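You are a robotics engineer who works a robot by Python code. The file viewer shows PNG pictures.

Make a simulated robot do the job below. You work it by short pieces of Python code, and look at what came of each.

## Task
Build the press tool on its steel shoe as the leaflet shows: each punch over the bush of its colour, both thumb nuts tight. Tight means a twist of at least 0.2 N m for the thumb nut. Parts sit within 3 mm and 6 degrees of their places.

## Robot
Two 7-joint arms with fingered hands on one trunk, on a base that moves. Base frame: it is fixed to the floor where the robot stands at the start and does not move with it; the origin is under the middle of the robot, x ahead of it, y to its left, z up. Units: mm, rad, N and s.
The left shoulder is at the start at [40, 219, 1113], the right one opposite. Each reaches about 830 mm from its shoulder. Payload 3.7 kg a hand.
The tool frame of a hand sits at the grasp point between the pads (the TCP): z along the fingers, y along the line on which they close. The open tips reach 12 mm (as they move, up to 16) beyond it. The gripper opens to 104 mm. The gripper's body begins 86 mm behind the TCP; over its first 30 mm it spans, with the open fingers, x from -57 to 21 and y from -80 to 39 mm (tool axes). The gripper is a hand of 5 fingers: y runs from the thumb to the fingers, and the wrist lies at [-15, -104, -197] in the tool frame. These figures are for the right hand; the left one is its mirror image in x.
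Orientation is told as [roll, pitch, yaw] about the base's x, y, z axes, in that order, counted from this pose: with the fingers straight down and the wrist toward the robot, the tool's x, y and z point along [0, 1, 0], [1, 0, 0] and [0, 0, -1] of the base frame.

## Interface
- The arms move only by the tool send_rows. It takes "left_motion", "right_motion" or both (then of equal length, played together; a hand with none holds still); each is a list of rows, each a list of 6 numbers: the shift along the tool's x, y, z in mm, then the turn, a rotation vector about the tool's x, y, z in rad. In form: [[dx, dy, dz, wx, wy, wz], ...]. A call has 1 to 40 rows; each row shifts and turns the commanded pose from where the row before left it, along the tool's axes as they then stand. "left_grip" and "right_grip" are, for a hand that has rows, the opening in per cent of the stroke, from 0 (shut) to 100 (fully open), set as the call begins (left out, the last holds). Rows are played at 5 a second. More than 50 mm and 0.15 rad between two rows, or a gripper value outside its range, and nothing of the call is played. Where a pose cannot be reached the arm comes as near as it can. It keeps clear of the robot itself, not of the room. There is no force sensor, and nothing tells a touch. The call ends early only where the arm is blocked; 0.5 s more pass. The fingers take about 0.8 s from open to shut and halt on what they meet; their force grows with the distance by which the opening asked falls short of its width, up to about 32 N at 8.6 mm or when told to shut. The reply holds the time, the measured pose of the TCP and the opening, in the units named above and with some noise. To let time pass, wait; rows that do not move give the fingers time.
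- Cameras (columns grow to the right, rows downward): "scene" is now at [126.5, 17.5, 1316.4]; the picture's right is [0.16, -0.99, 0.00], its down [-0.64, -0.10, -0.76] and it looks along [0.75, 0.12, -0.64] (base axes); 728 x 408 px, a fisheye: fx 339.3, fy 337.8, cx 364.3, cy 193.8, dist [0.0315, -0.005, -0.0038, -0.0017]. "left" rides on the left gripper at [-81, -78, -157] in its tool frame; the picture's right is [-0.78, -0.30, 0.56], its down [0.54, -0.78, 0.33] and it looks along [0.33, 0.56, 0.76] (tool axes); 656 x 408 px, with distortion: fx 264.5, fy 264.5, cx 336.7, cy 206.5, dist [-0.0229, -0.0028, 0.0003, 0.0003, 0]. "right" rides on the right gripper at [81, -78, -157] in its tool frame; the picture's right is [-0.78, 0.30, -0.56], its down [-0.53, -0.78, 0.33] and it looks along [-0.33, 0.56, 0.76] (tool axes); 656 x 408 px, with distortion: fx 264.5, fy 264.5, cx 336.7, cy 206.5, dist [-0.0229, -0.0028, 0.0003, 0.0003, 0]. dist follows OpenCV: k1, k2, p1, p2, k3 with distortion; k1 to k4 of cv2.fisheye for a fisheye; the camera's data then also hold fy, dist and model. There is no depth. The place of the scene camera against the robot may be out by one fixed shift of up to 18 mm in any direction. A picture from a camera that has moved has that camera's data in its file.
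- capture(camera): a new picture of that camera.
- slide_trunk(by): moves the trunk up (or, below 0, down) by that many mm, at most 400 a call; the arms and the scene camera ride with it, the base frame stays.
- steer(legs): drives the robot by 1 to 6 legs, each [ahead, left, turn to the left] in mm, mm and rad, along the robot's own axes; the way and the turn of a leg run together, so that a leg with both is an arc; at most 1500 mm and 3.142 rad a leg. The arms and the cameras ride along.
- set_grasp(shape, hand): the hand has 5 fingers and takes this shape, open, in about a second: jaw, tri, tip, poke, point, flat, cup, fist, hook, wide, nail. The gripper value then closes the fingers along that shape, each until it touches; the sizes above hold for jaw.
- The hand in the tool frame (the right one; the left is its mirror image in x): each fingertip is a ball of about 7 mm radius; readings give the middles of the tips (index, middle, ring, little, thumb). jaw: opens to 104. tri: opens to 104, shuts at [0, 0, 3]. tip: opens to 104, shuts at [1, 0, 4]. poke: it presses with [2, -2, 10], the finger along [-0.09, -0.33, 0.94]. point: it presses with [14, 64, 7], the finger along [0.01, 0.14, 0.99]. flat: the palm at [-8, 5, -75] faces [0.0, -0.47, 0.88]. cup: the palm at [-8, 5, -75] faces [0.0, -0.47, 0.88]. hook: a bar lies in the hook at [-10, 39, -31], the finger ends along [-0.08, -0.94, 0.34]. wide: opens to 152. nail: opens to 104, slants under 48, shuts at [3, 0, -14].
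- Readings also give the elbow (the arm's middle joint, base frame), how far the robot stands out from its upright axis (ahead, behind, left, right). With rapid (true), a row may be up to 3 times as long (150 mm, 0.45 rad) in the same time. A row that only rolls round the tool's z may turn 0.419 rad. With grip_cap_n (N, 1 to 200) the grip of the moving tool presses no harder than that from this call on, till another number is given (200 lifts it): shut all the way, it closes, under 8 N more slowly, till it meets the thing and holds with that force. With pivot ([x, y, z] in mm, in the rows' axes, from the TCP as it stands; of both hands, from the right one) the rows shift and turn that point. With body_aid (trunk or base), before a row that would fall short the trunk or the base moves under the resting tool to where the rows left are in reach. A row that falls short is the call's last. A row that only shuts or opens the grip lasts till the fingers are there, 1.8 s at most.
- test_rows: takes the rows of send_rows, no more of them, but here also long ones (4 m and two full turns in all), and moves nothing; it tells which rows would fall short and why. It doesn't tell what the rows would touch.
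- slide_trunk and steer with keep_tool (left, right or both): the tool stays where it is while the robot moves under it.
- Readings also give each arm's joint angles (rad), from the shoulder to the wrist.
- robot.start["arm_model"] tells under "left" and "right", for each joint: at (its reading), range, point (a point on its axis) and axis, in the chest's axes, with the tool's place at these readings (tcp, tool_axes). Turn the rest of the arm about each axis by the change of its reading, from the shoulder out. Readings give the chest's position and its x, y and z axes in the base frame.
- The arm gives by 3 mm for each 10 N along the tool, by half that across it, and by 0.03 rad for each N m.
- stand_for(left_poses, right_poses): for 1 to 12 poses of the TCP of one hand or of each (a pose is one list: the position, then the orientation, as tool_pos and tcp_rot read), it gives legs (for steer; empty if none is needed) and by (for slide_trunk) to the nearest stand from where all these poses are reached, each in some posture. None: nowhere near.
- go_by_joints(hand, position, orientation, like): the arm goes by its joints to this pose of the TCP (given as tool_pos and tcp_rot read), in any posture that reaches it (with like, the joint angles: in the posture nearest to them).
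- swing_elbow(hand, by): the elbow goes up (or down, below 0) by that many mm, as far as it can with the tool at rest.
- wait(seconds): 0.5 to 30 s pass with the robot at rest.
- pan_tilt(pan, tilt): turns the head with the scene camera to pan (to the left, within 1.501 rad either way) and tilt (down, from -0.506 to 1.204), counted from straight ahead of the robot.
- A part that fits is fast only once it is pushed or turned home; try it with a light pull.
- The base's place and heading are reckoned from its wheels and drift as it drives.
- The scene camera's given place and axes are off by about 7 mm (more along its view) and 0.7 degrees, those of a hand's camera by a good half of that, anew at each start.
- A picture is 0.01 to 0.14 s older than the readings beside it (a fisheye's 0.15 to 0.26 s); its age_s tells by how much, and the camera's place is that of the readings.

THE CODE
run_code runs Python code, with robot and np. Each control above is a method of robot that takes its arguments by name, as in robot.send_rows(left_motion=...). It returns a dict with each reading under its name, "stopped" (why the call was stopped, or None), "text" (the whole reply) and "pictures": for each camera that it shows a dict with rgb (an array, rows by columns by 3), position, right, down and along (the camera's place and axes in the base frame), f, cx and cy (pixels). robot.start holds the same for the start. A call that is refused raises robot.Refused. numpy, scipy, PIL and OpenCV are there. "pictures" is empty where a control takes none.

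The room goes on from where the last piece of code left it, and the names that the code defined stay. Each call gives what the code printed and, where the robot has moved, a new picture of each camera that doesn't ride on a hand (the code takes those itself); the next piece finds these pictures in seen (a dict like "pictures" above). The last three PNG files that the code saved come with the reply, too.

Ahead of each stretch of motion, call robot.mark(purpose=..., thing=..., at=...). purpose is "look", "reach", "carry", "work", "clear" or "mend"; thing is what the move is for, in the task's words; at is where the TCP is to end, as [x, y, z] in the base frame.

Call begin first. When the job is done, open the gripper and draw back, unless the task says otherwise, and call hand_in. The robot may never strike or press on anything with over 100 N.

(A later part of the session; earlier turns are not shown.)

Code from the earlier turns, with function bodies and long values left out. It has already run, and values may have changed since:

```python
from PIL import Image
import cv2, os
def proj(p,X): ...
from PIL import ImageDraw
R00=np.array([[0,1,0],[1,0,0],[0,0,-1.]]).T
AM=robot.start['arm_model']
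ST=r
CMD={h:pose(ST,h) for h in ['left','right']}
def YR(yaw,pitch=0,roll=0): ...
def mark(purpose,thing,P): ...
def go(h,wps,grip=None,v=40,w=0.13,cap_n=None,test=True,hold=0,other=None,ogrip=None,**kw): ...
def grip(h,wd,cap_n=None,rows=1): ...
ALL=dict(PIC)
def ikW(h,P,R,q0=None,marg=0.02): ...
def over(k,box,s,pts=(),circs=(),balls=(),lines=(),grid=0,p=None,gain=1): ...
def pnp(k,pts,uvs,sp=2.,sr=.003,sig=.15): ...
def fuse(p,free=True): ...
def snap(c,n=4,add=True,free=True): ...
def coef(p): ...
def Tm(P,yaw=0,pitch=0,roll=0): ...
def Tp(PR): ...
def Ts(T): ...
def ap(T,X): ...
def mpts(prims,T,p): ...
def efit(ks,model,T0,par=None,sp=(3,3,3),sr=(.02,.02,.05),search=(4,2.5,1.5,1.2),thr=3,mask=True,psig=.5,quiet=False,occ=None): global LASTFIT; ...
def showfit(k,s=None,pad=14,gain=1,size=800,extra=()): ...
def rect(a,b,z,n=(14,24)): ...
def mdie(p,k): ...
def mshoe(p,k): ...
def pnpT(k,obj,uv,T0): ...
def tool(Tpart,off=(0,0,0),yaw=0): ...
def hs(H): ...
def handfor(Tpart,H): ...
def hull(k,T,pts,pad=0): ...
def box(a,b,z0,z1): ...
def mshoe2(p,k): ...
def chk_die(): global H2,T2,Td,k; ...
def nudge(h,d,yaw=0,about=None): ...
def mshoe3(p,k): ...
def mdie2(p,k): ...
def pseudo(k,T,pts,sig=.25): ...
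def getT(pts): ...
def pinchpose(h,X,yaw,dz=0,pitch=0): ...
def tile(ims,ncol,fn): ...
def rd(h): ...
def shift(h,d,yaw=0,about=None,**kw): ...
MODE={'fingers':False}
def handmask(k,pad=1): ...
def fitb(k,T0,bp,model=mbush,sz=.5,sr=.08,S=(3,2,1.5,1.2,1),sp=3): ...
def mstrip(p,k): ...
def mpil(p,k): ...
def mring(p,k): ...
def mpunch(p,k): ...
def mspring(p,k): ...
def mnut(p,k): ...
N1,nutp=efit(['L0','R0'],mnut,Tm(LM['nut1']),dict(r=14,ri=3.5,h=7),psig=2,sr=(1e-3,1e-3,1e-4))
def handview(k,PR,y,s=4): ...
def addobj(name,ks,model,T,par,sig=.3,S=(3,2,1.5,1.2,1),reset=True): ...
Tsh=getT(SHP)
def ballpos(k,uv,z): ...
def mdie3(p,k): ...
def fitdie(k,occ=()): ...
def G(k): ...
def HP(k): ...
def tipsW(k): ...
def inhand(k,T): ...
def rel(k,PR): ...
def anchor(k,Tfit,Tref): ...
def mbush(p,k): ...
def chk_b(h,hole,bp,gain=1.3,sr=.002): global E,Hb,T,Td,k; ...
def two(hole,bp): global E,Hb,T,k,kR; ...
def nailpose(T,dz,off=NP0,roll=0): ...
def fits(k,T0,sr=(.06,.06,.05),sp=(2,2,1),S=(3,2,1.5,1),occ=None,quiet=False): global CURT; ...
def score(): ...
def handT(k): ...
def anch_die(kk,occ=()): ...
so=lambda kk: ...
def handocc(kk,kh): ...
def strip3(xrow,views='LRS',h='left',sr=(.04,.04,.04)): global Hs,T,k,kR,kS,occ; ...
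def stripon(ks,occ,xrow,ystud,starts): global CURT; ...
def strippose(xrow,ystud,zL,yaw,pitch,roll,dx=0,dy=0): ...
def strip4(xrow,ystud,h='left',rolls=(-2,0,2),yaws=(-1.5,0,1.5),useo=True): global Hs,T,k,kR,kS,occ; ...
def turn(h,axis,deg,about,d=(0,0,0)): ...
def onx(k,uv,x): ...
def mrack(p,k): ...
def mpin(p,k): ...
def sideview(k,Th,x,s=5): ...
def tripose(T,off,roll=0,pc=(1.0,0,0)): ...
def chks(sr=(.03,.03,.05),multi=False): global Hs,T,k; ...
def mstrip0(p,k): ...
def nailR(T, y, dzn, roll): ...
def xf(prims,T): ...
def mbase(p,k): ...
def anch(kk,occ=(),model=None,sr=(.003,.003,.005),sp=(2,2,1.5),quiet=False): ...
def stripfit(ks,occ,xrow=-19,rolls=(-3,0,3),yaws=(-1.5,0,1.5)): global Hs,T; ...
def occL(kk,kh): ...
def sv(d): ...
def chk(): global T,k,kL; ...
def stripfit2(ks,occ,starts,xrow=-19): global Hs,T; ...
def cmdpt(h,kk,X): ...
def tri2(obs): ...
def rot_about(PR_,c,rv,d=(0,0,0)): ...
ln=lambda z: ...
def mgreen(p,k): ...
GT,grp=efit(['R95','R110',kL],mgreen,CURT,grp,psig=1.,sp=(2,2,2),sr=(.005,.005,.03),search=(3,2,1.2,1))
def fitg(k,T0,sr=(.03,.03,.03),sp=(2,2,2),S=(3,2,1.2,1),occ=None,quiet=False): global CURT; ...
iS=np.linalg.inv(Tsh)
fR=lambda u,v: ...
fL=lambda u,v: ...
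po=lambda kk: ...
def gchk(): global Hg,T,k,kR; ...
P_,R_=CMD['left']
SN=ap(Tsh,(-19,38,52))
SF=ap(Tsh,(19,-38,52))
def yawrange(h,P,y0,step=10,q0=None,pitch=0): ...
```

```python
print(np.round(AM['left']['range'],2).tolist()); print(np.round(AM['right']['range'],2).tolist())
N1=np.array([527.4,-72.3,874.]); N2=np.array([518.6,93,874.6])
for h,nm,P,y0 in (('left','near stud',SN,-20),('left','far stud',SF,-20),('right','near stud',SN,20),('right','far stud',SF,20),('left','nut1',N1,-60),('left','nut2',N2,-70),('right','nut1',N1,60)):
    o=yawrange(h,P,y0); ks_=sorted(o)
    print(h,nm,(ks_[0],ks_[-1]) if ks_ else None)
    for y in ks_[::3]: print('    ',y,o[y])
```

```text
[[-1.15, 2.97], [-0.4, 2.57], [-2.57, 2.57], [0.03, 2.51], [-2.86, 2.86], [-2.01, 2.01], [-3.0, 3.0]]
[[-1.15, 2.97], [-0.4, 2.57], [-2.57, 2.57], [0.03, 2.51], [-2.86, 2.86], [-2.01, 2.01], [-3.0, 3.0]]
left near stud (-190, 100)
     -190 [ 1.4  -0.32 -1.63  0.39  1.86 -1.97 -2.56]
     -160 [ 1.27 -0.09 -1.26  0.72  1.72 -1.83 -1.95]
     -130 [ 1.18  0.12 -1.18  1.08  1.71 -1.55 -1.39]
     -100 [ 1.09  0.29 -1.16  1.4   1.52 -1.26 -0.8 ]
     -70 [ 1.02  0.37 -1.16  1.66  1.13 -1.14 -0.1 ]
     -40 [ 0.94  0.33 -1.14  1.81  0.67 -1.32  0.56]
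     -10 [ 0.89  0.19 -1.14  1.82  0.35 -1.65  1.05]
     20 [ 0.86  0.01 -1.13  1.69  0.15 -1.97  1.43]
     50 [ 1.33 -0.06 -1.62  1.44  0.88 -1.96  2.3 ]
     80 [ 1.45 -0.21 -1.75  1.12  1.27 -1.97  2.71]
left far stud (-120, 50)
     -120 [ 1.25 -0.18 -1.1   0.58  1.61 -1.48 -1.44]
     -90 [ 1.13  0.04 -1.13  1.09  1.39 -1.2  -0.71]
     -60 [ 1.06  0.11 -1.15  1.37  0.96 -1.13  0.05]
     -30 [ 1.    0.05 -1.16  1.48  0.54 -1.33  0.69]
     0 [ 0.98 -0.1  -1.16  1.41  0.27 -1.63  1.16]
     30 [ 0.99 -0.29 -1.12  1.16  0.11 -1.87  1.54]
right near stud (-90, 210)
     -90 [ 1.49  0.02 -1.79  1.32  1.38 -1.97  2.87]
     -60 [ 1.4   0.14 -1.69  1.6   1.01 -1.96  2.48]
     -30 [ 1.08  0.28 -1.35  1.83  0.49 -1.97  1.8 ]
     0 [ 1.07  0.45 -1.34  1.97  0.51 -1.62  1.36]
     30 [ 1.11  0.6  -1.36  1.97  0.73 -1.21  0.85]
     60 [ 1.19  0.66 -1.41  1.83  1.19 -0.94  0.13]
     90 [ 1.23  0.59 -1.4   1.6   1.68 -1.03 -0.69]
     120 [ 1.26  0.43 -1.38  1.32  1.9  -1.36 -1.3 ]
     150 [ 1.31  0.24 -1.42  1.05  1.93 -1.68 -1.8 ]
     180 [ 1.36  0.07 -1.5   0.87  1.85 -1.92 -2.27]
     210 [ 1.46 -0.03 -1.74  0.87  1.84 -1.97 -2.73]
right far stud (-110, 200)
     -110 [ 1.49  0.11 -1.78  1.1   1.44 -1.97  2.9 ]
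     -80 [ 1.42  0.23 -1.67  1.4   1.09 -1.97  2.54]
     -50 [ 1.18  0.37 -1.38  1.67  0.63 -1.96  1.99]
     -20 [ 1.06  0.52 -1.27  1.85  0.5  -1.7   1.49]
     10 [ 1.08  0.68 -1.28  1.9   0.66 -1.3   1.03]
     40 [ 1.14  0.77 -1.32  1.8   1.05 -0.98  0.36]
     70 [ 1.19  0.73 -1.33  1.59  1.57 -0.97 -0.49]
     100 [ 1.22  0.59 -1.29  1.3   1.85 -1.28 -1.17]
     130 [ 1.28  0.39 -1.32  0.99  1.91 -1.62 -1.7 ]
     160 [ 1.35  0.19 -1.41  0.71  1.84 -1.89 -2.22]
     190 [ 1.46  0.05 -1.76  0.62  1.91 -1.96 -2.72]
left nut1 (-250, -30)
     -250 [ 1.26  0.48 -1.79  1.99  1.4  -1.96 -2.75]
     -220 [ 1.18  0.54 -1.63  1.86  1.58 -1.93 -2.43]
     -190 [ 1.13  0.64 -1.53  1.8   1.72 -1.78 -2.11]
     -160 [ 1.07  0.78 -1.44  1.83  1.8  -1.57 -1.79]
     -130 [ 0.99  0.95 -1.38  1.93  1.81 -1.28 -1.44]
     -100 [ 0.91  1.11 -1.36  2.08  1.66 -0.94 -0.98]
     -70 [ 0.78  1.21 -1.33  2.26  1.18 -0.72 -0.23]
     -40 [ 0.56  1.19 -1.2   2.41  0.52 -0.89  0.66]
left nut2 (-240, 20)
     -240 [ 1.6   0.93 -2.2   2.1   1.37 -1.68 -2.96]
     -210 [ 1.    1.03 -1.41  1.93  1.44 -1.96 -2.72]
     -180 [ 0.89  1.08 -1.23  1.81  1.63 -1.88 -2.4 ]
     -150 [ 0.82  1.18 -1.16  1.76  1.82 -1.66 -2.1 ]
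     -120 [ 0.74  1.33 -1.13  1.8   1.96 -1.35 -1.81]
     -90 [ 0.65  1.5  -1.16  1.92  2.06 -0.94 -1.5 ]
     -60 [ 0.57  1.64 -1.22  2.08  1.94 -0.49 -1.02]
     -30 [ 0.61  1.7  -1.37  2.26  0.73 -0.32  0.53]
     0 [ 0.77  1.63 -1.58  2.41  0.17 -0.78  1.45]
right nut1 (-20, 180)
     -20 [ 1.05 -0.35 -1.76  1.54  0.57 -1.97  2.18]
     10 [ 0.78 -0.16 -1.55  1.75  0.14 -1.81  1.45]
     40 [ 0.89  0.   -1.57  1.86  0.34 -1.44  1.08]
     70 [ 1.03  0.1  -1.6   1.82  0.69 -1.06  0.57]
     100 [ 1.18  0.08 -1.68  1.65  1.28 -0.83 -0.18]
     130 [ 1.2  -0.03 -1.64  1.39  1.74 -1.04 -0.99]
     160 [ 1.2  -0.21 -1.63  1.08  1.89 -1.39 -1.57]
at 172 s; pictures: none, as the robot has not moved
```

```python
P_,R_=CMD['left']
mark('clear','green plate',P_+[0,0,50])
grip('left',70,rows=1)
tg=pinchpose('left',N1+[0,0,-1],-55)
mark('reach','thumb nut',tg[0])
hov=(tg[0]+[1.5,1,16],tg[1])
go('left',[(P_+[0,0,40],R_),(P_+[-25,40,62],YR(-5))],v=20,test=False) if False else None
go('left',[(P_+[0,0,40],R_),(P_+[-30,45,62],YR(-8)),(hov[0]+[15,-20,45],YR(-50)),hov],v=30,w=.13,hold=0)
grip('left',40,rows=1) if False else None
k=snap('left'); kR=snap('right')
tile([Image.fromarray(ALL[k]['rgb']).resize((984,612),Image.LANCZOS),over(kR,(0,0,260,230),3,gain=1.2)],2,'a.png')
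```

```text
left at [ 704.46 -315.9   921.4 ] ypr [ 6.25 -0.46 -0.74] err [-1.62 -1.02  2.18] [-0.07  0.18  0.12] w 72.8 t 173.1 
   q [0.892, -0.01, -1.164, 1.576, 0.195, -1.73, 1.269] elbow [ 508.  -37. 1037.] tips [[-8.9, 41.6, 4.4], [8.4, 42.2, 4.1], [0.6, -44.2, 2.6]]
left at [527.24 -72.48 890.6 ] ypr [-55.12   0.11  -0.29] err [-2.06 -1.83  1.6 ] [-0.07  0.3  -0.12] w 72.8 t 176.9 
   q [0.592, 1.218, -1.121, 2.372, 0.888, -0.82, 0.204] elbow [ 336.  277. 1130.] tips [[-8.9, 41.6, 4.4], [8.4, 42.2, 4.1], [0.6, -44.2, 2.6]]
L136 cmd [529.3  -70.65 889.  ] cam-cmd [-1.5  -2.06  1.22] [-0.17  0.33  0.05] read-cmd [-2.06 -2.13  2.  ] [-0.07  0.3  -0.12]
R137 cmd [ 680. -560. 1020.] cam-cmd [-2.58  1.76  1.7 ] [-0.08  0.14  0.08] read-cmd [-1.72  0.87  0.8 ] [-0.12  0.05  0.1 ]
at 177 s; pictures: scene, a.png
```

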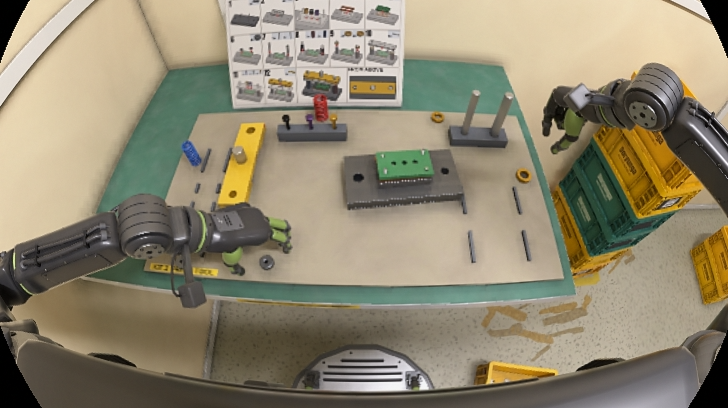

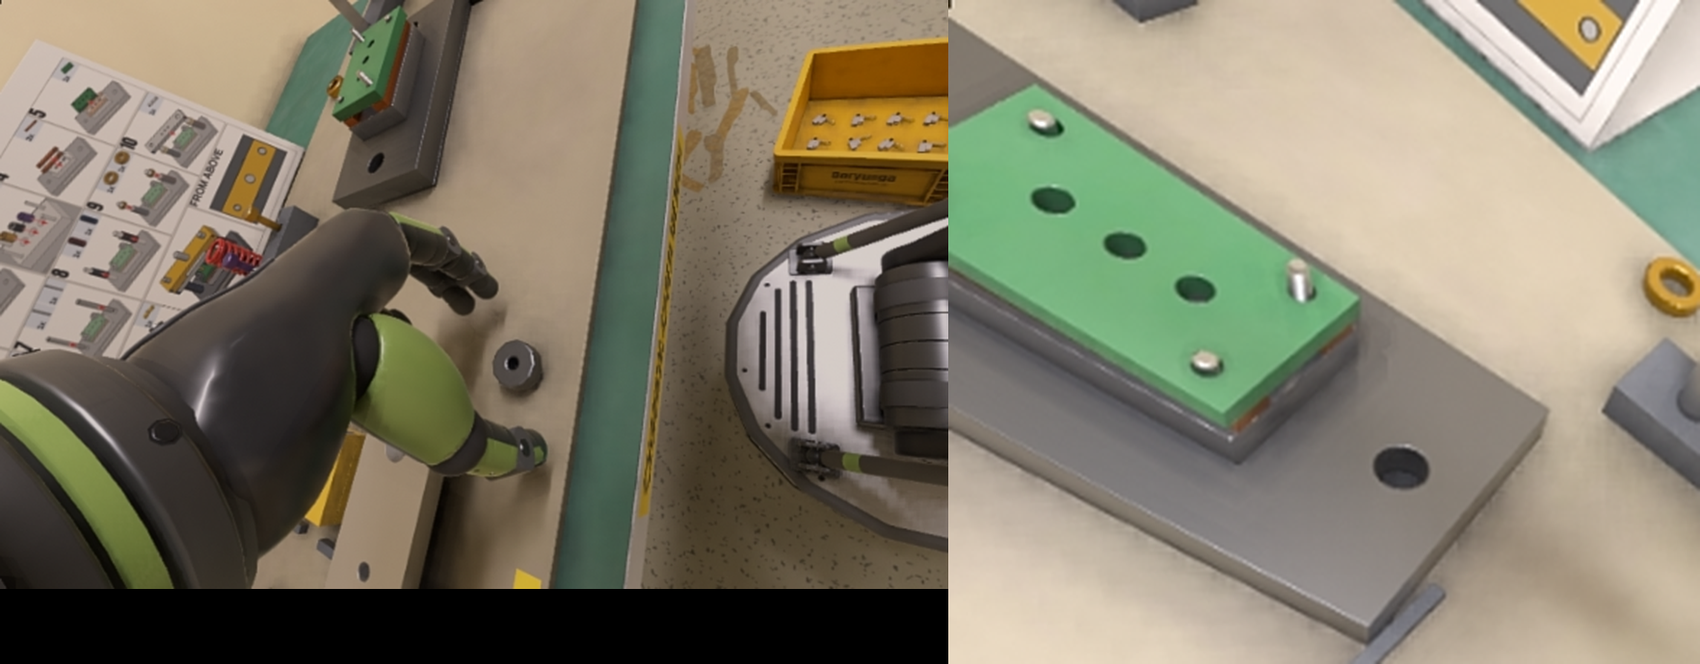

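```python
Tn,pa=efit(k,mnut,Tm(N1),nutp,psig=.3,sp=(2,2,.7),sr=(.001,.001,.001),search=(3,2,1.2,1))
print('in hand',hs(inhand(k,Tn)))
tile([showfit(k,size=700,gain=1.5,pad=10),over(k,(330,225,390,285),12,gain=2.0),over(k,(200,0,340,150),5,gain=1.5)],3,'a.png')
```

```text
fit ['L136'] [527.4  -73.1  874.01] ypr [-0. -0.  0.] {'r': 12.45, 'ri': 3.48, 'h': 9.07} sd [0.43 0.12 0.67] [0.06 0.06 0.06] n [70] rms 0.18
in hand [  0.55  -1.44 -15.9 ] ypr [55.02 -0.17  0.07]
at 177 s; pictures: a.png
```

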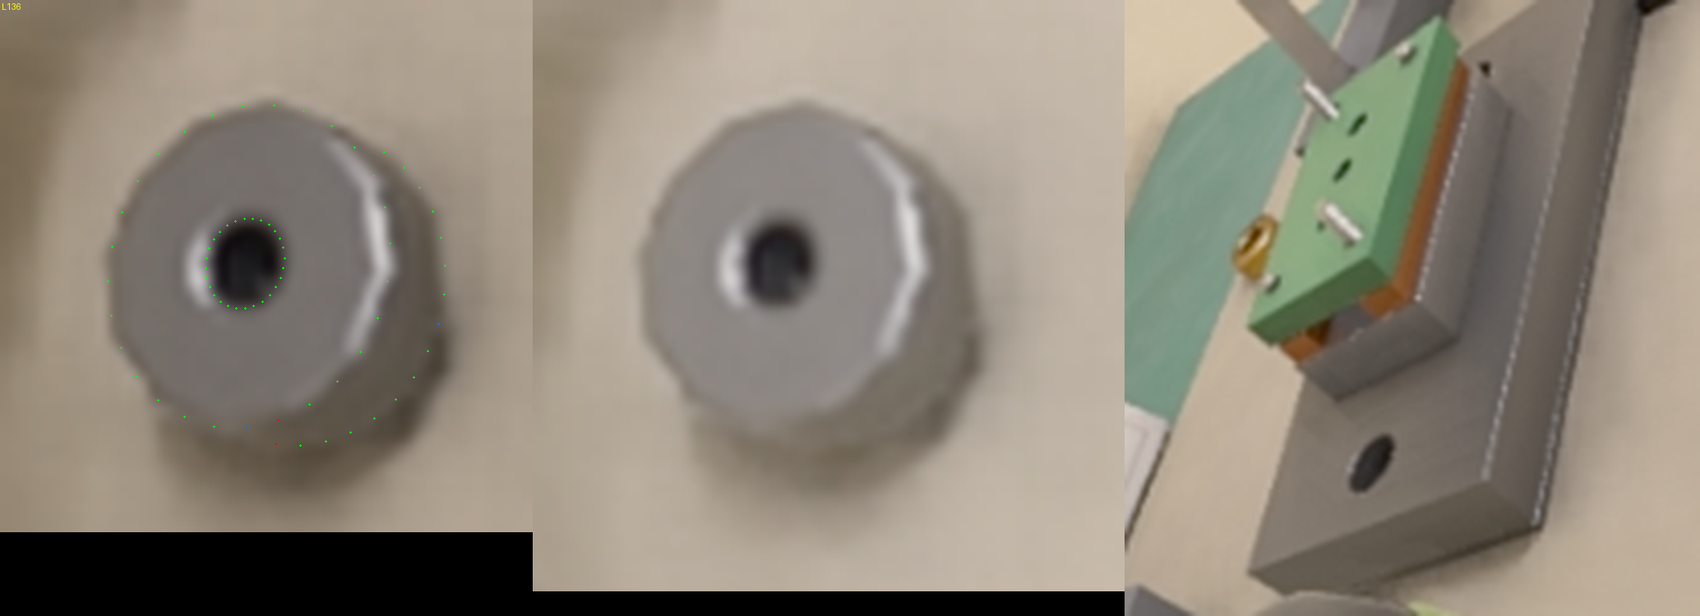

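```python
tg=tool(Tm(Tn[:3,3],-55),(-1.2,0.7,-0.8))
cm=rel(k,tg)
go('left',[cm],grip=36,v=3.6,hold=1)
print(ST['left_fingertips'])
k=snap('left')
def fitn(k,T0,sp=(2,2,1),sr=(.001,.001,.001),S=(2.5,1.5,1),occ=None,quiet=False):
    MODE['fingers']=True
    T,_=efit(k,mnut,T0,nutp,psig=.02,sp=sp,sr=sr,search=S,occ=occ,quiet=quiet); MODE['fingers']=False; return T
Tn=fitn(k,Tm(Tn[:3,3],-55),sp=(2,2,.5)); print('in hand',hs(inhand(k,Tn)))
showfit(k,size=700,gain=1.5,pad=30).save('a.png')
```

```text
left at [526.16 -71.4  875.7 ] ypr [-55.12  -0.23   0.11] err [-2.16 -0.86  3.4 ] [-0.19 -0.05 -0.14] w 34.6 t 178.4 
   q [0.553, 1.208, -1.136, 2.349, 0.833, -0.785, 0.208] elbow [ 333.  272. 1125.] tips [[-7.4, 25.4, 3.7], [8.9, 25.5, 3.7], [-0.1, -27.0, 3.1]]
[[-7.4, 25.4, 3.7], [8.9, 25.5, 3.7], [24.8, -7.2, -55.3], [36.4, -8.7, -61.9], [-0.1, -27.0, 3.1]]
L138 cmd [528.33 -70.54 872.3 ] cam-cmd [-2.25 -1.11  3.52] [-0.18  0.02 -0.08] read-cmd [-2.16 -1.16  3.8 ] [-0.19 -0.05 -0.14]
fit ['L138'] [527.18 -72.67 873.75] ypr [-55.   0.  -0.] {'r': 12.46, 'ri': 3.49, 'h': 9.04} sd [0.3  0.1  0.43] [0.06 0.06 0.06] n [72] rms 0.23
in hand [ 1.27 -0.8  -0.58] ypr [ 0.04  0.14 -0.13]
at 178 s; pictures: scene, a.png
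```

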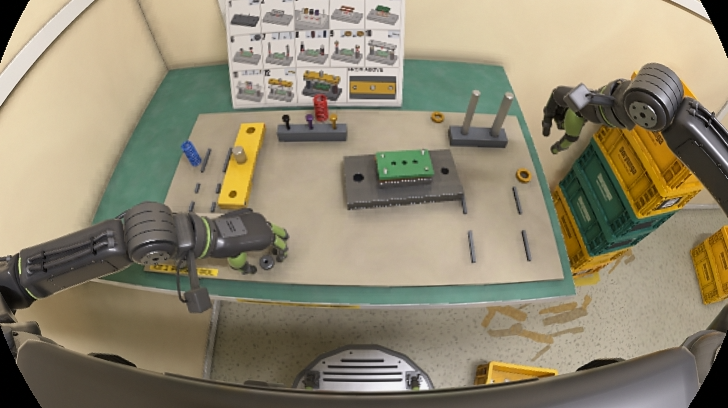

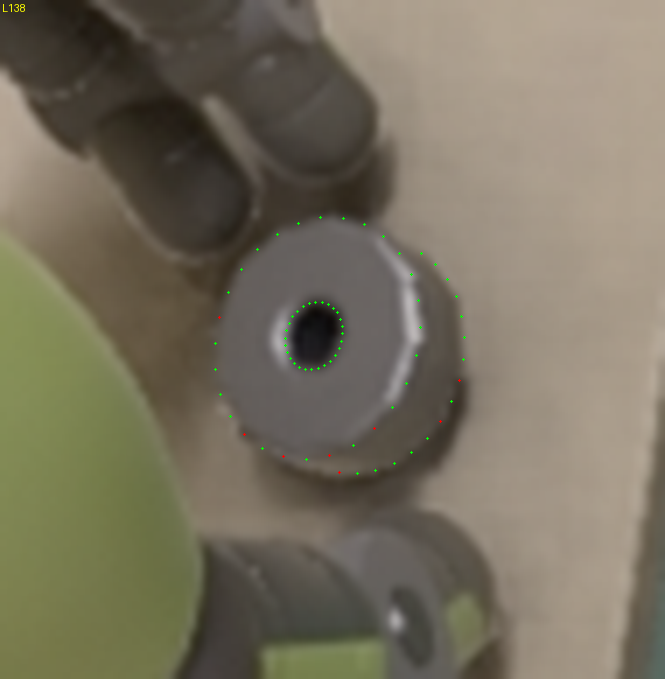

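```python
go('left',[nudge('left',(0,0,-1.3))],grip=0,cap_n=12,v=1.5,hold=3,test=False)
print(ST['left_fingertips'])
k=snap('left')
Tn=fitn(k,Tn,sp=(2,2,1),sr=(.05,.05,.001)); Hn=inhand(k,Tn); print('in hand',hs(Hn))
showfit(k,size=700,gain=1.5,pad=30).save('a.png')
```

```text
left at [527.22 -71.72 873.3 ] ypr [-55.12  -0.23   0.11] err [-1.1  -1.18  2.3 ] [-0.19 -0.05 -0.14] w 17.2 t 179.7 
   q [0.55, 1.206, -1.138, 2.347, 0.827, -0.785, 0.209] elbow [ 333.  272. 1125.] tips [[-9.5, 14.9, 4.5], [8.2, 16.9, 3.8], [0.8, -17.5, 3.3]]
[[-9.5, 14.9, 4.5], [8.2, 16.9, 3.8], [25.1, -7.3, -58.4], [35.7, -8.0, -64.0], [0.8, -17.5, 3.3]]
L139 cmd [528.33 -70.54 871.  ] cam-cmd [-2.91 -3.73  2.99] [-0.23  0.05 -0.04] read-cmd [-1.1  -1.48  2.7 ] [-0.19 -0.05 -0.14]
fit ['L139'] [527.71 -72.72 873.01] ypr [-55.     1.22  -0.08] {'r': 12.47, 'ri': 3.49, 'h': 9.04} sd [0.51 0.15 0.75] [1.49 1.   0.06] n [50] rms 0.21
in hand [ 0.91 -0.1   0.45] ypr [ 0.03  1.36 -0.2 ]
at 180 s; pictures: scene, a.png
```

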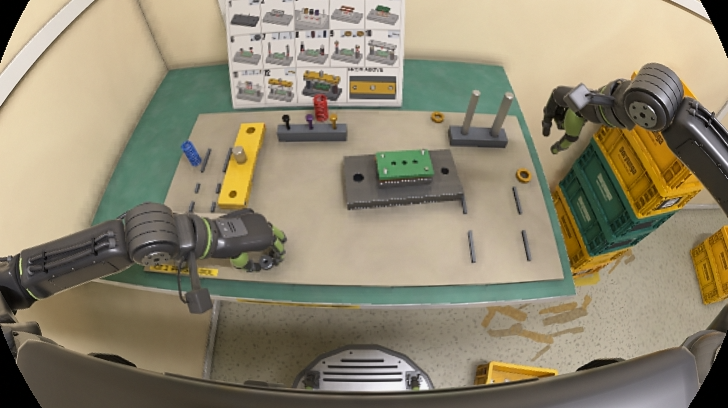

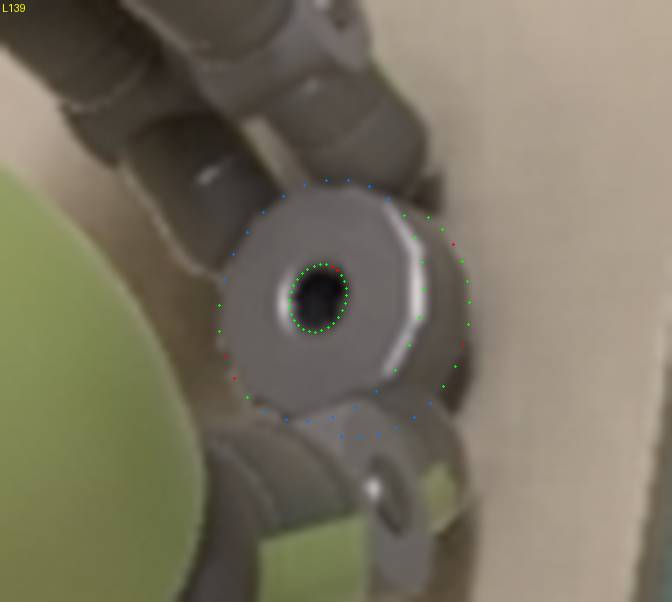

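```python
Hn=np.linalg.inv(Tp(((0,0,0),R00)))@Tm((1.1,-0.3,0.9))
Y0=20
Tg=Tm(ap(Tsh,(18.8,-38,69)),Y0)
Pg,Rg=handfor(Tg,Hn); Pg=Pg+[1.0,0.3,-1.5]
P_,R_=CMD['left']
mark('carry','thumb nut',ap(Tsh,(19,-38,60)))
go('left',[(P_+[0,0,30],R_),(P_+[40,-60,85],YR(-40)),(Pg+[-25,45,14],YR(8)),(Pg,Rg)],v=30,w=.13,hold=1)
k=snap('left'); kR=snap('right')
Tn=fitn(k,HP(k)@Hn,sp=(2,2,1),sr=(.05,.05,.001)); print('in hand',hs(inhand(k,Tn)))
tile([showfit(k,size=800,gain=1.3,pad=70),over(kR,(0,0,260,230),3,gain=1.2)],2,'a.png')
```

```text
left at [ 726.24 -349.29  951.1 ] ypr [20.28 -0.    0.34] err [-0.91  0.35  1.05] [0.32 0.12 0.28] w 15.7 t 184.1 
   q [1.168, -0.168, -1.337, 1.286, 0.445, -1.787, 1.595] elbow [ 544.  -89. 1114.] tips [[-7.6, 15.1, 4.7], [9.1, 15.8, 2.8], [0.1, -17.4, 2.9]]
L140 cmd [ 727.15 -349.64  950.05] cam-cmd [ 0.04 -0.85  2.08] [0.22 0.21 0.24] read-cmd [-0.91  0.05  1.45] [0.32 0.12 0.28]
R141 cmd [ 680. -560. 1020.] cam-cmd [-1.93  0.97  1.77] [-0.06  0.14  0.12] read-cmd [-1.61  0.07  0.5 ] [-0.12  0.05  0.1 ]
fit ['L140'] [ 727.16 -350.31  952.13] ypr [20.22  1.5   5.33] {'r': 12.47, 'ri': 3.49, 'h': 9.04} sd [0.25 0.47 0.75] [1.02 1.89 0.06] n [47] rms 0.19
in hand [ 0.09 -0.53  1.13] ypr [0.06 1.47 5.15]
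at 184 s; pictures: scene, a.png
```

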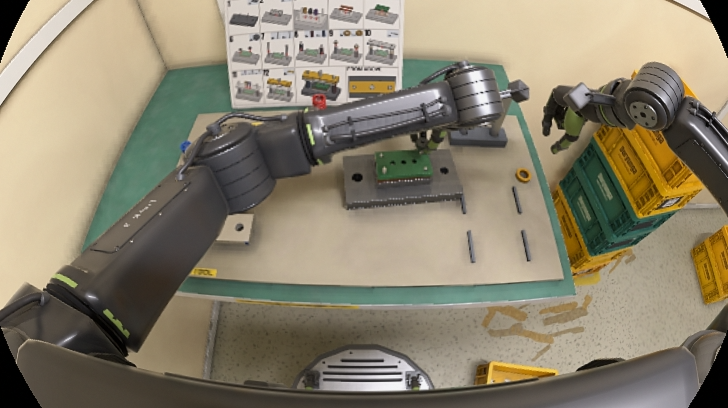

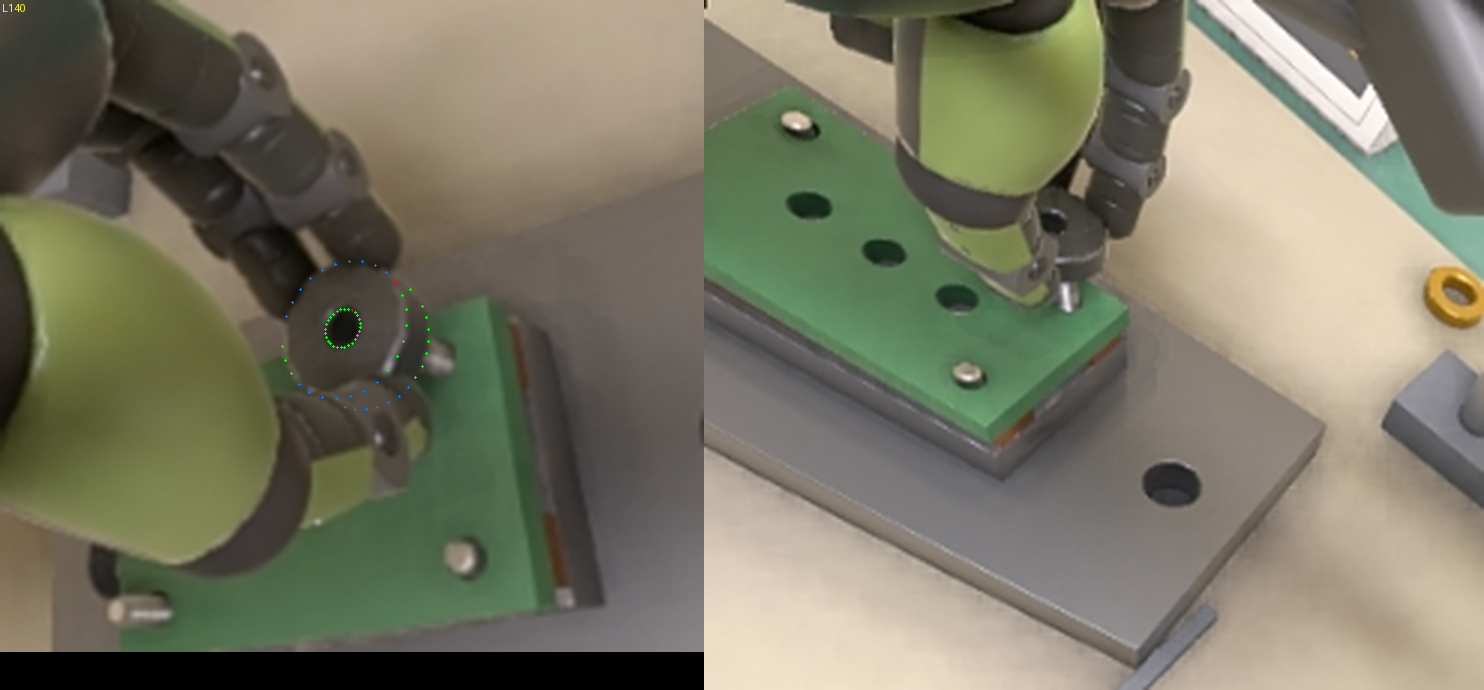

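```python
anch('R137',model=mshoe3); anch('L136',model=mshoe3,occ=[[(255,125),(340,125),(340,200),(255,200)]])
CURT=Tsh@Tm((0,0,35.5))
def mgreen2(p,k):
    cp=ap(np.linalg.inv(CURT),G(k)['position']); sx=np.sign(cp[0]); sy=np.sign(cp[1]); a,b,h=p['a'],p['b'],p['h']
    m=[('c',(0,y,0),p['r2']) for y in (-20,0,20)]+rect(a,b,0)
    if abs(cp[0])>a+25: m+=[('l',(sx*a,-b,-h),(sx*a,b,-h),24)]
    if abs(cp[1])>b+25: m+=[('l',(-a,sy*b,-h),(a,sy*b,-h),14)]
    return m
GP,_=efit(['R137','L136'],mgreen2,CURT,grp,psig=.02,sp=(1,1,.5),sr=(.002,.002,.01),search=(2,1.2,1)); Grel=iS@GP; print(Ts(Grel))
def mbase2(p,k):
    global CURT
    c=CURT; CURT=GP; m=mgreen2(grp,k); CURT=c
    return mshoe3(p,k)+xf(m,Grel)
def gocc(kk): return hull(kk,GP,box(29,50,0,-35),0)
def anch2(kk,occ=(),quiet=False):
    # shoe edges hidden behind the die stack are left out by a first, shoe-only mask
    def model(p,k_):
        global CURT
        c=CURT; CURT=GP; m=xf(mgreen2(grp,k_),Grel); CURT=c
        h=gocc(k_).astype(np.float32); out=[]
        for pr in mshoe3(p,k_):
            if pr[0]=='l':
                A,B=np.array(pr[1],float),np.array(pr[2],float); n=pr[3]//2
                for i in range(n):
                    a,b=A+(B-A)*i/n,A+(B-A)*(i+1)/n
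                    if cv2.pointPolygonTest(h,tuple(map(float,proj(G(k_),ap(Tsh,(a+b)/2))[0])),True)<-3: out.append(('l',a+(b-a)*.2,a+(b-a)*.8,2))
            elif cv2.pointPolygonTest(h,tuple(map(float,proj(G(k_),ap(Tsh,pr[1]))[0])),True)<-6: out.append(pr)
        return out+m
    if not hasattr(anch2,'c'): anch2.c={}
    cache={}
    def mc(p,k_):
        if k_ not in cache: cache[k_]=model(p,k_)
        return cache[k_]
    return anch(kk,occ,model=mc,quiet=quiet)
no=lambda kk,T:hull(kk,T,[(14*np.cos(a),14*np.sin(a),z) for a in np.arange(12)*np.pi/6 for z in (1,-10)],1)
Hn1=inhand(k,Tn)
anch2(k,[no(k,Tn)]); a1=showfit(k,size=700,gain=1.3)
ONR=[(60,0),(165,0),(152,70),(118,105),(95,100),(62,55)]
anch2(kR,[ONR,no(kR,Tn)]); a2=showfit(kR,size=700,gain=1.3)
tile([a1,a2],2,'a.png')
```

```text
fit ['R137'] [ 705.52 -314.15  883.17] ypr [ 5.65 -0.    0.07] {} sd [0.24 0.16 0.52] [0.15 0.16 0.1 ] n [79] rms 0.10
fit ['L136'] [ 705.12 -314.72  883.83] ypr [ 5.89 -0.29  0.18] {} sd [0.72 0.59 0.42] [0.08 0.13 0.16] n [107] rms 0.26
fit ['R137', 'L136'] [ 705.1  -314.47  919.46] ypr [ 5.26  0.01 -0.04] {'a': 28.98, 'b': 50.04, 'h': 9.38, 'r': 3.59, 'r2': 4.62} sd [0.04 0.04 0.05] [0.06 0.08 0.09] n [177, 196] rms 0.16
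[ 0.25 -0.59 36.01] ypr [-0.46  0.01 -0.04]
fit ['L140'] [ 705.01 -315.29  883.44] ypr [ 5.66 -0.15  0.1 ] {} sd [0.06 0.09 0.2 ] [0.08 0.12 0.05] n [151] rms 0.22
fit ['R141'] [ 705.55 -313.81  883.36] ypr [ 5.65 -0.04  0.03] {} sd [0.11 0.13 0.2 ] [0.1  0.09 0.07] n [226] rms 0.14
at 184 s; pictures: a.png
```

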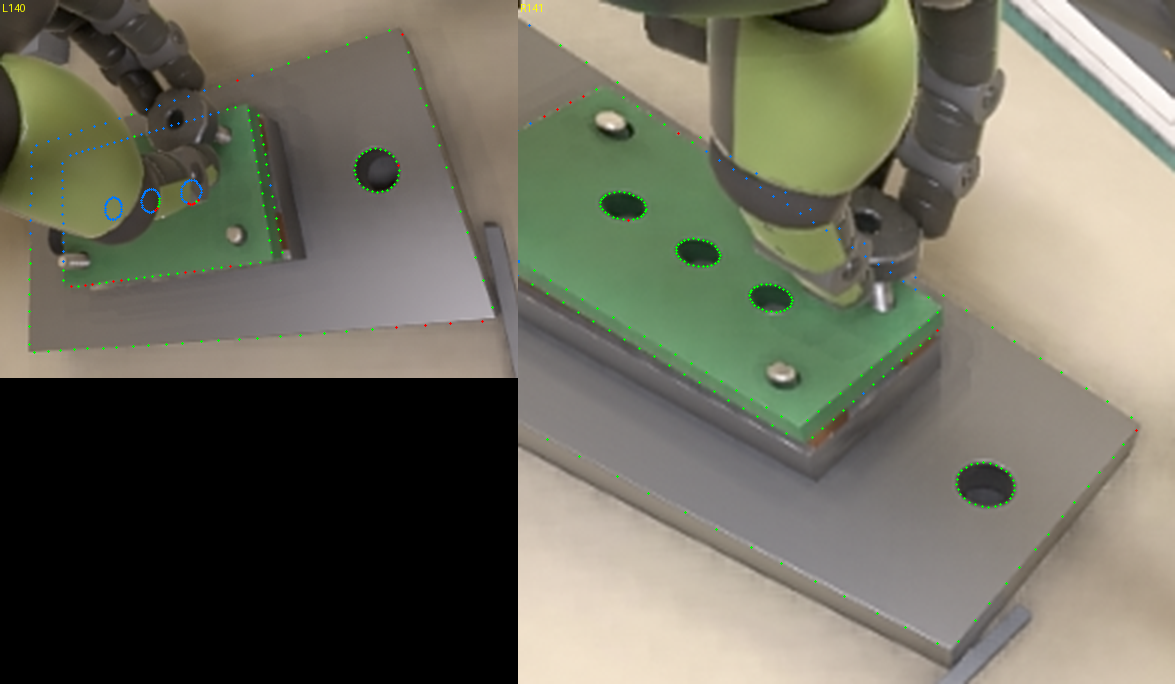

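```python
fR=lambda u,v:((u-948)/2.89-.5,v/2.89-.5); fL=lambda u,v:(200+(u-1125)/4.107-.5,v/4.107-.5)
X,e=tri2([('R137',fR(1297,266)),('L136',fL(1305,86))]); print('far stud',ap(iS,X),e)
X,e=tri2([('L140',tuple(proj(G('L140'),ap(Tsh,(-19,38,49.5)))[0])),('L136',fL(1323,208))]); print('near stud',ap(iS,X),e)
def fitn2(ks,T0,occ,sr=(.08,.08,.001),sp=(1.5,1.5,1.5),S=(2,1.3,1),quiet=False):
    MODE['fingers']=False
    T,_=efit(ks,mnut,T0,nutp,psig=.02,sp=sp,sr=sr,search=S,occ=occ,quiet=quiet); return T
ONR2=[(60,0),(133,0),(128,55),(111,66),(112,80),(118,88),(118,105),(95,100),(62,55)]
Tn=fitn2([k,kR],HP(k)@Hn1,{kR:[ONR2]})
Tr=iS@Tn; print(Ts(Tr),'bottom',ap(Tr,(0,0,-15)),'in hand',hs(inhand(k,Tn)))
tile([showfit(kk,size=600,gain=1.8,pad=10,extra=[(ap(Tsh,(19,-38,49.5)),2),(ap(Tsh,(19,-38,36)),3)]) for kk in (k,kR)]+[over('R137',(105,80,140,115),16,circs=[(ap(Tsh,(19,-38,49.5)),2),(ap(Tsh,(19,-38,36)),3)])],3,'a.png')
```

```text
far stud [ 19.26 -37.73  47.26] 0.04529747623043782
near stud [-19.03  39.24  47.97] 0.2614237287420529
fit ['L140', 'R141'] [ 727.59 -347.61  950.26] ypr [20.31  2.52  6.07] {'r': 12.47, 'ri': 3.49, 'h': 9.04} sd [0.2  0.27 0.44] [0.79 1.35 0.06] n [56, 40] rms 0.24
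[ 19.32 -35.8   66.81] ypr [14.58  2.52  6.07] bottom [ 18.29 -34.43  51.91] in hand [ 0.91  0.4  -0.77] ypr [0.09 2.32 5.96]
at 184 s; pictures: a.png
```

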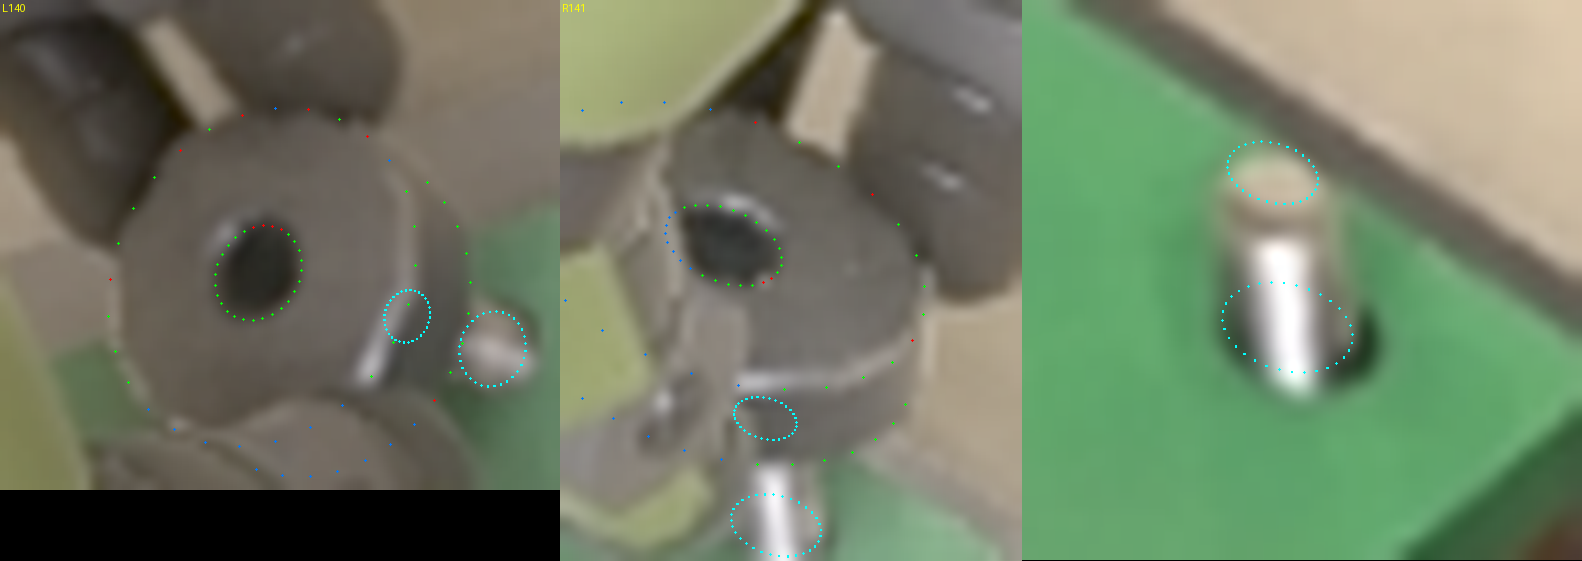

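```python
kS=snap('scene',8,add=False)
anch2(kS,[[(405,125),(455,125),(452,153),(408,156)]])
def nutov(kk,Tn,box_,s,gain=1.5):
    an=np.linspace(0,2*np.pi,25)
    ln=[]
    im=over(kk,box_,s,gain=gain,circs=[(ap(Tsh,(19,-38,48)),2,(255,0,255))]); d=ImageDraw.Draw(im)
    for r_,z in ((12.5,0),(12.5,-9),(3.5,0),(7,-15)):
        for a,b in (proj(G(kk),ap(Tn,np.c_[r_*np.cos(an),r_*np.sin(an),0*an+z]))-box_[:2]+.5)*s: d.ellipse([a-1,b-1,a+1,b+1],fill=(0,255,255))
    return im
tile([over(kS,(405,125,455,165),16,gain=1.5),nutov(kS,Tn,(405,125,455,165),16)],2,'a.png')
```

```text
picture S142
fit ['S142'] [ 704.95 -313.44  882.91] ypr [ 5.8  -0.05  0.03] {} sd [0.48 0.13 0.63] [0.13 0.15 0.13] n [287] rms 0.28
at 184 s; pictures: a.png
```

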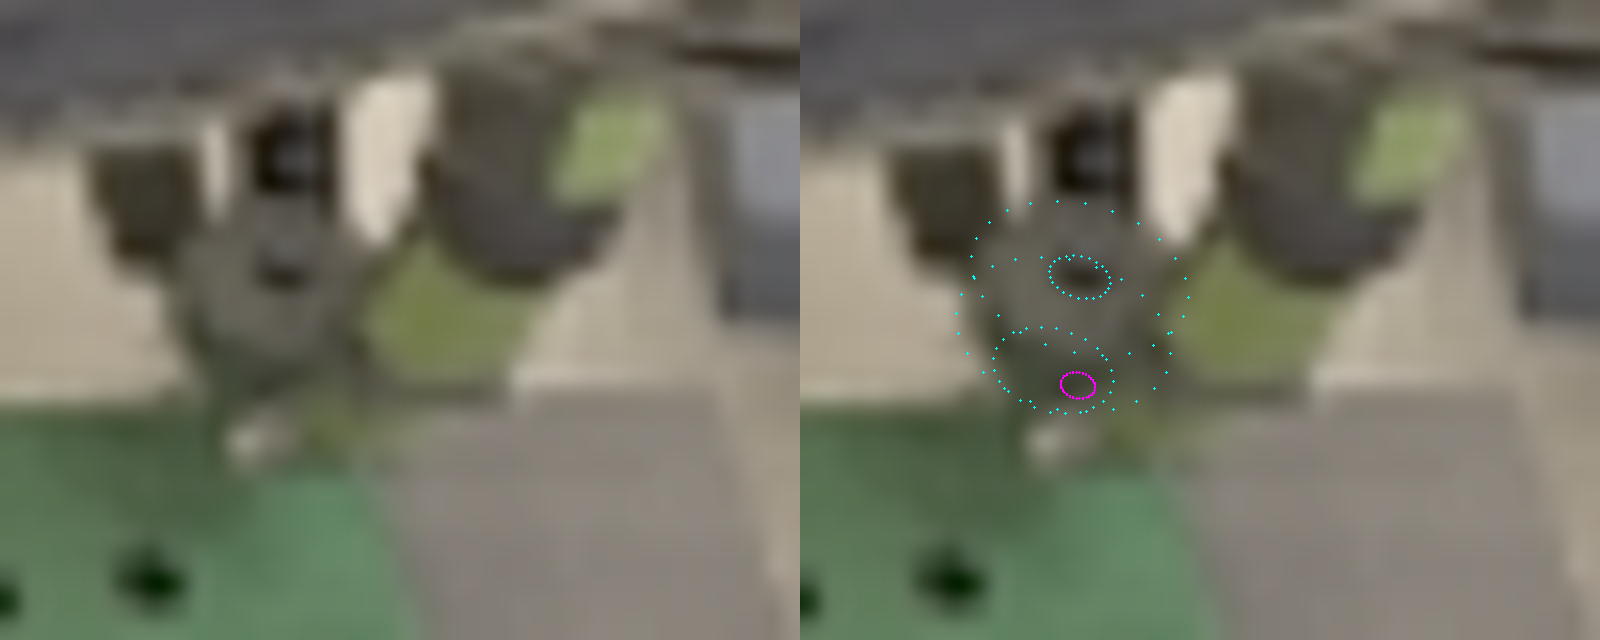

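```python
Tn_=Tn.copy(); Tn_[:3,3]=ap(Tsh,(19.3,-36.1,67.3)); Tn_[:3,:3]=Tm((0,0,0),20.3,2.0,5.0)[:3,:3]
Hn=inhand(k,Tn_)
Tg=Tm(ap(Tsh,(19.0,-37.9,65.3)),20.3)
go('left',[rel(k,handfor(Tg,Hn))],v=1.5,w=.03,hold=1)
def nchk(stud=(19,-38),other=True,occR=None,show=True):
    global k,kR,Tn,Hn
    k=snap('left'); Tn=HP(k)@Hn
    anch2(k,[no(k,Tn)],quiet=True); Tn=HP(k)@Hn; ks=[k]; occ={}
    if other:
        kR=snap('right'); anch2(kR,[ONR,no(kR,Tn)],quiet=True); ks.append(kR); occ[kR]=[occR or ONR2]
    Tn=fitn2(ks,Tn,occ,sr=(.04,.04,.001),sp=(1,1,1))
    Tr=iS@Tn; print(Ts(Tr),'top',Tr[:3,3]-[*stud,0],'bottom',ap(Tr,(0,0,-15))-[*stud,0],'in hand',hs(inhand(k,Tn)))
    Hn=inhand(k,Tn)
    if show: tile([showfit(kk,size=700,gain=1.6,pad=22,extra=[(ap(Tsh,(*stud,48)),2),(ap(Tsh,(*stud,36)),3)]) for kk in ks],3,'a.png')
nchk()
```

```text
left at [ 725.42 -353.16  949.9 ] ypr [20.23 -2.01 -4.98] err [-1.59 -1.72  1.87] [0.02 0.   0.07] w 15.7 t 185.7 
   q [1.241, -0.105, -1.475, 1.381, 0.538, -1.7, 1.772] elbow [ 555.  -67. 1131.] tips [[-7.6, 15.1, 4.7], [9.1, 15.8, 2.8], [0.1, -17.4, 2.9]]
L143 cmd [ 727.02 -351.44  948.03] cam-cmd [-1.88 -0.66  2.33] [0.14 0.14 0.12] read-cmd [-1.59 -2.02  2.27] [0.02 0.   0.07]
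R144 cmd [ 680. -560. 1020.] cam-cmd [-1.87  0.85  2.07] [-0.06  0.14  0.12] read-cmd [-1.65 -0.02  0.8 ] [-0.12  0.05  0.1 ]
fit ['L143', 'R144'] [ 726.17 -350.46  949.01] ypr [20.08  1.19 -0.05] {'r': 12.47, 'ri': 3.49, 'h': 9.04} sd [0.24 0.27 0.48] [0.71 1.1  0.06] n [57, 48] rms 0.26
[ 17.63 -38.5   65.56] ypr [14.36  1.19 -0.05] top [-1.37 -0.5  65.56] bottom [-1.67 -0.59 50.56] in hand [ 0.83  0.28 -0.47] ypr [0.21 3.22 5.03]
at 186 s; pictures: scene, a.png
```

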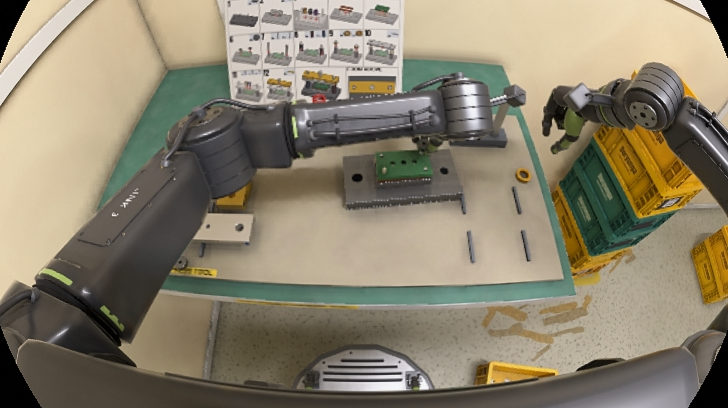

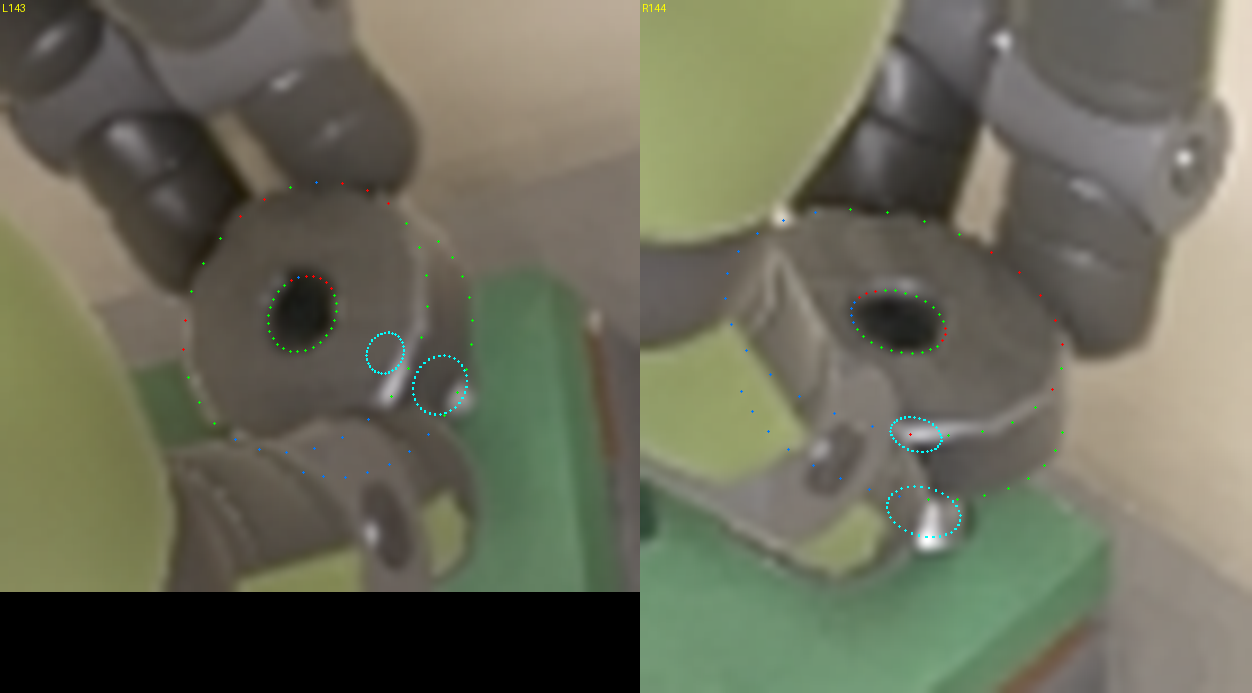

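```python
P_,R_=CMD['left']
go('left',[(P_+sv((1.1,0.3,-0.7)),R_),(P_+sv((1.1,0.3,-5.5)),R_)],v=1.3,test=False,hold=1)
nchk()
```

```text
left at [ 726.58 -350.83  945.1 ] ypr [20.23 -1.95 -4.81] err [-1.5   0.21  2.57] [0.16 0.11 0.07] w 16.2 t 187.3 
   q [1.276, -0.101, -1.531, 1.37, 0.588, -1.665, 1.808] elbow [ 557.  -68. 1143.] tips [[-9.3, 15.0, 4.6], [9.2, 16.6, 3.4], [1.1, -17.0, 2.6]]
L145 cmd [ 728.08 -351.04  942.53] cam-cmd [-0.18 -1.25  2.64] [0.11 0.07 0.05] read-cmd [-1.5  -0.09  2.97] [0.16 0.11 0.07]
R146 cmd [ 680. -560. 1020.] cam-cmd [-1.91  0.76  2.07] [-0.06  0.14  0.12] read-cmd [-1.68 -0.11  0.8 ] [-0.12  0.05  0.1 ]
fit ['L145', 'R146'] [ 727.33 -349.44  943.89] ypr [20.17  0.58 -1.14] {'r': 12.47, 'ri': 3.49, 'h': 9.04} sd [0.25 0.3  0.53] [0.71 1.12 0.06] n [52, 50] rms 0.27
[ 18.88 -37.6   60.44] ypr [14.45  0.58 -1.14] top [-0.12  0.4  60.44] bottom [-0.19  0.07 45.44] in hand [ 0.38  0.53 -0.29] ypr [0.14 2.6  3.83]
at 187 s; pictures: scene, a.png
```

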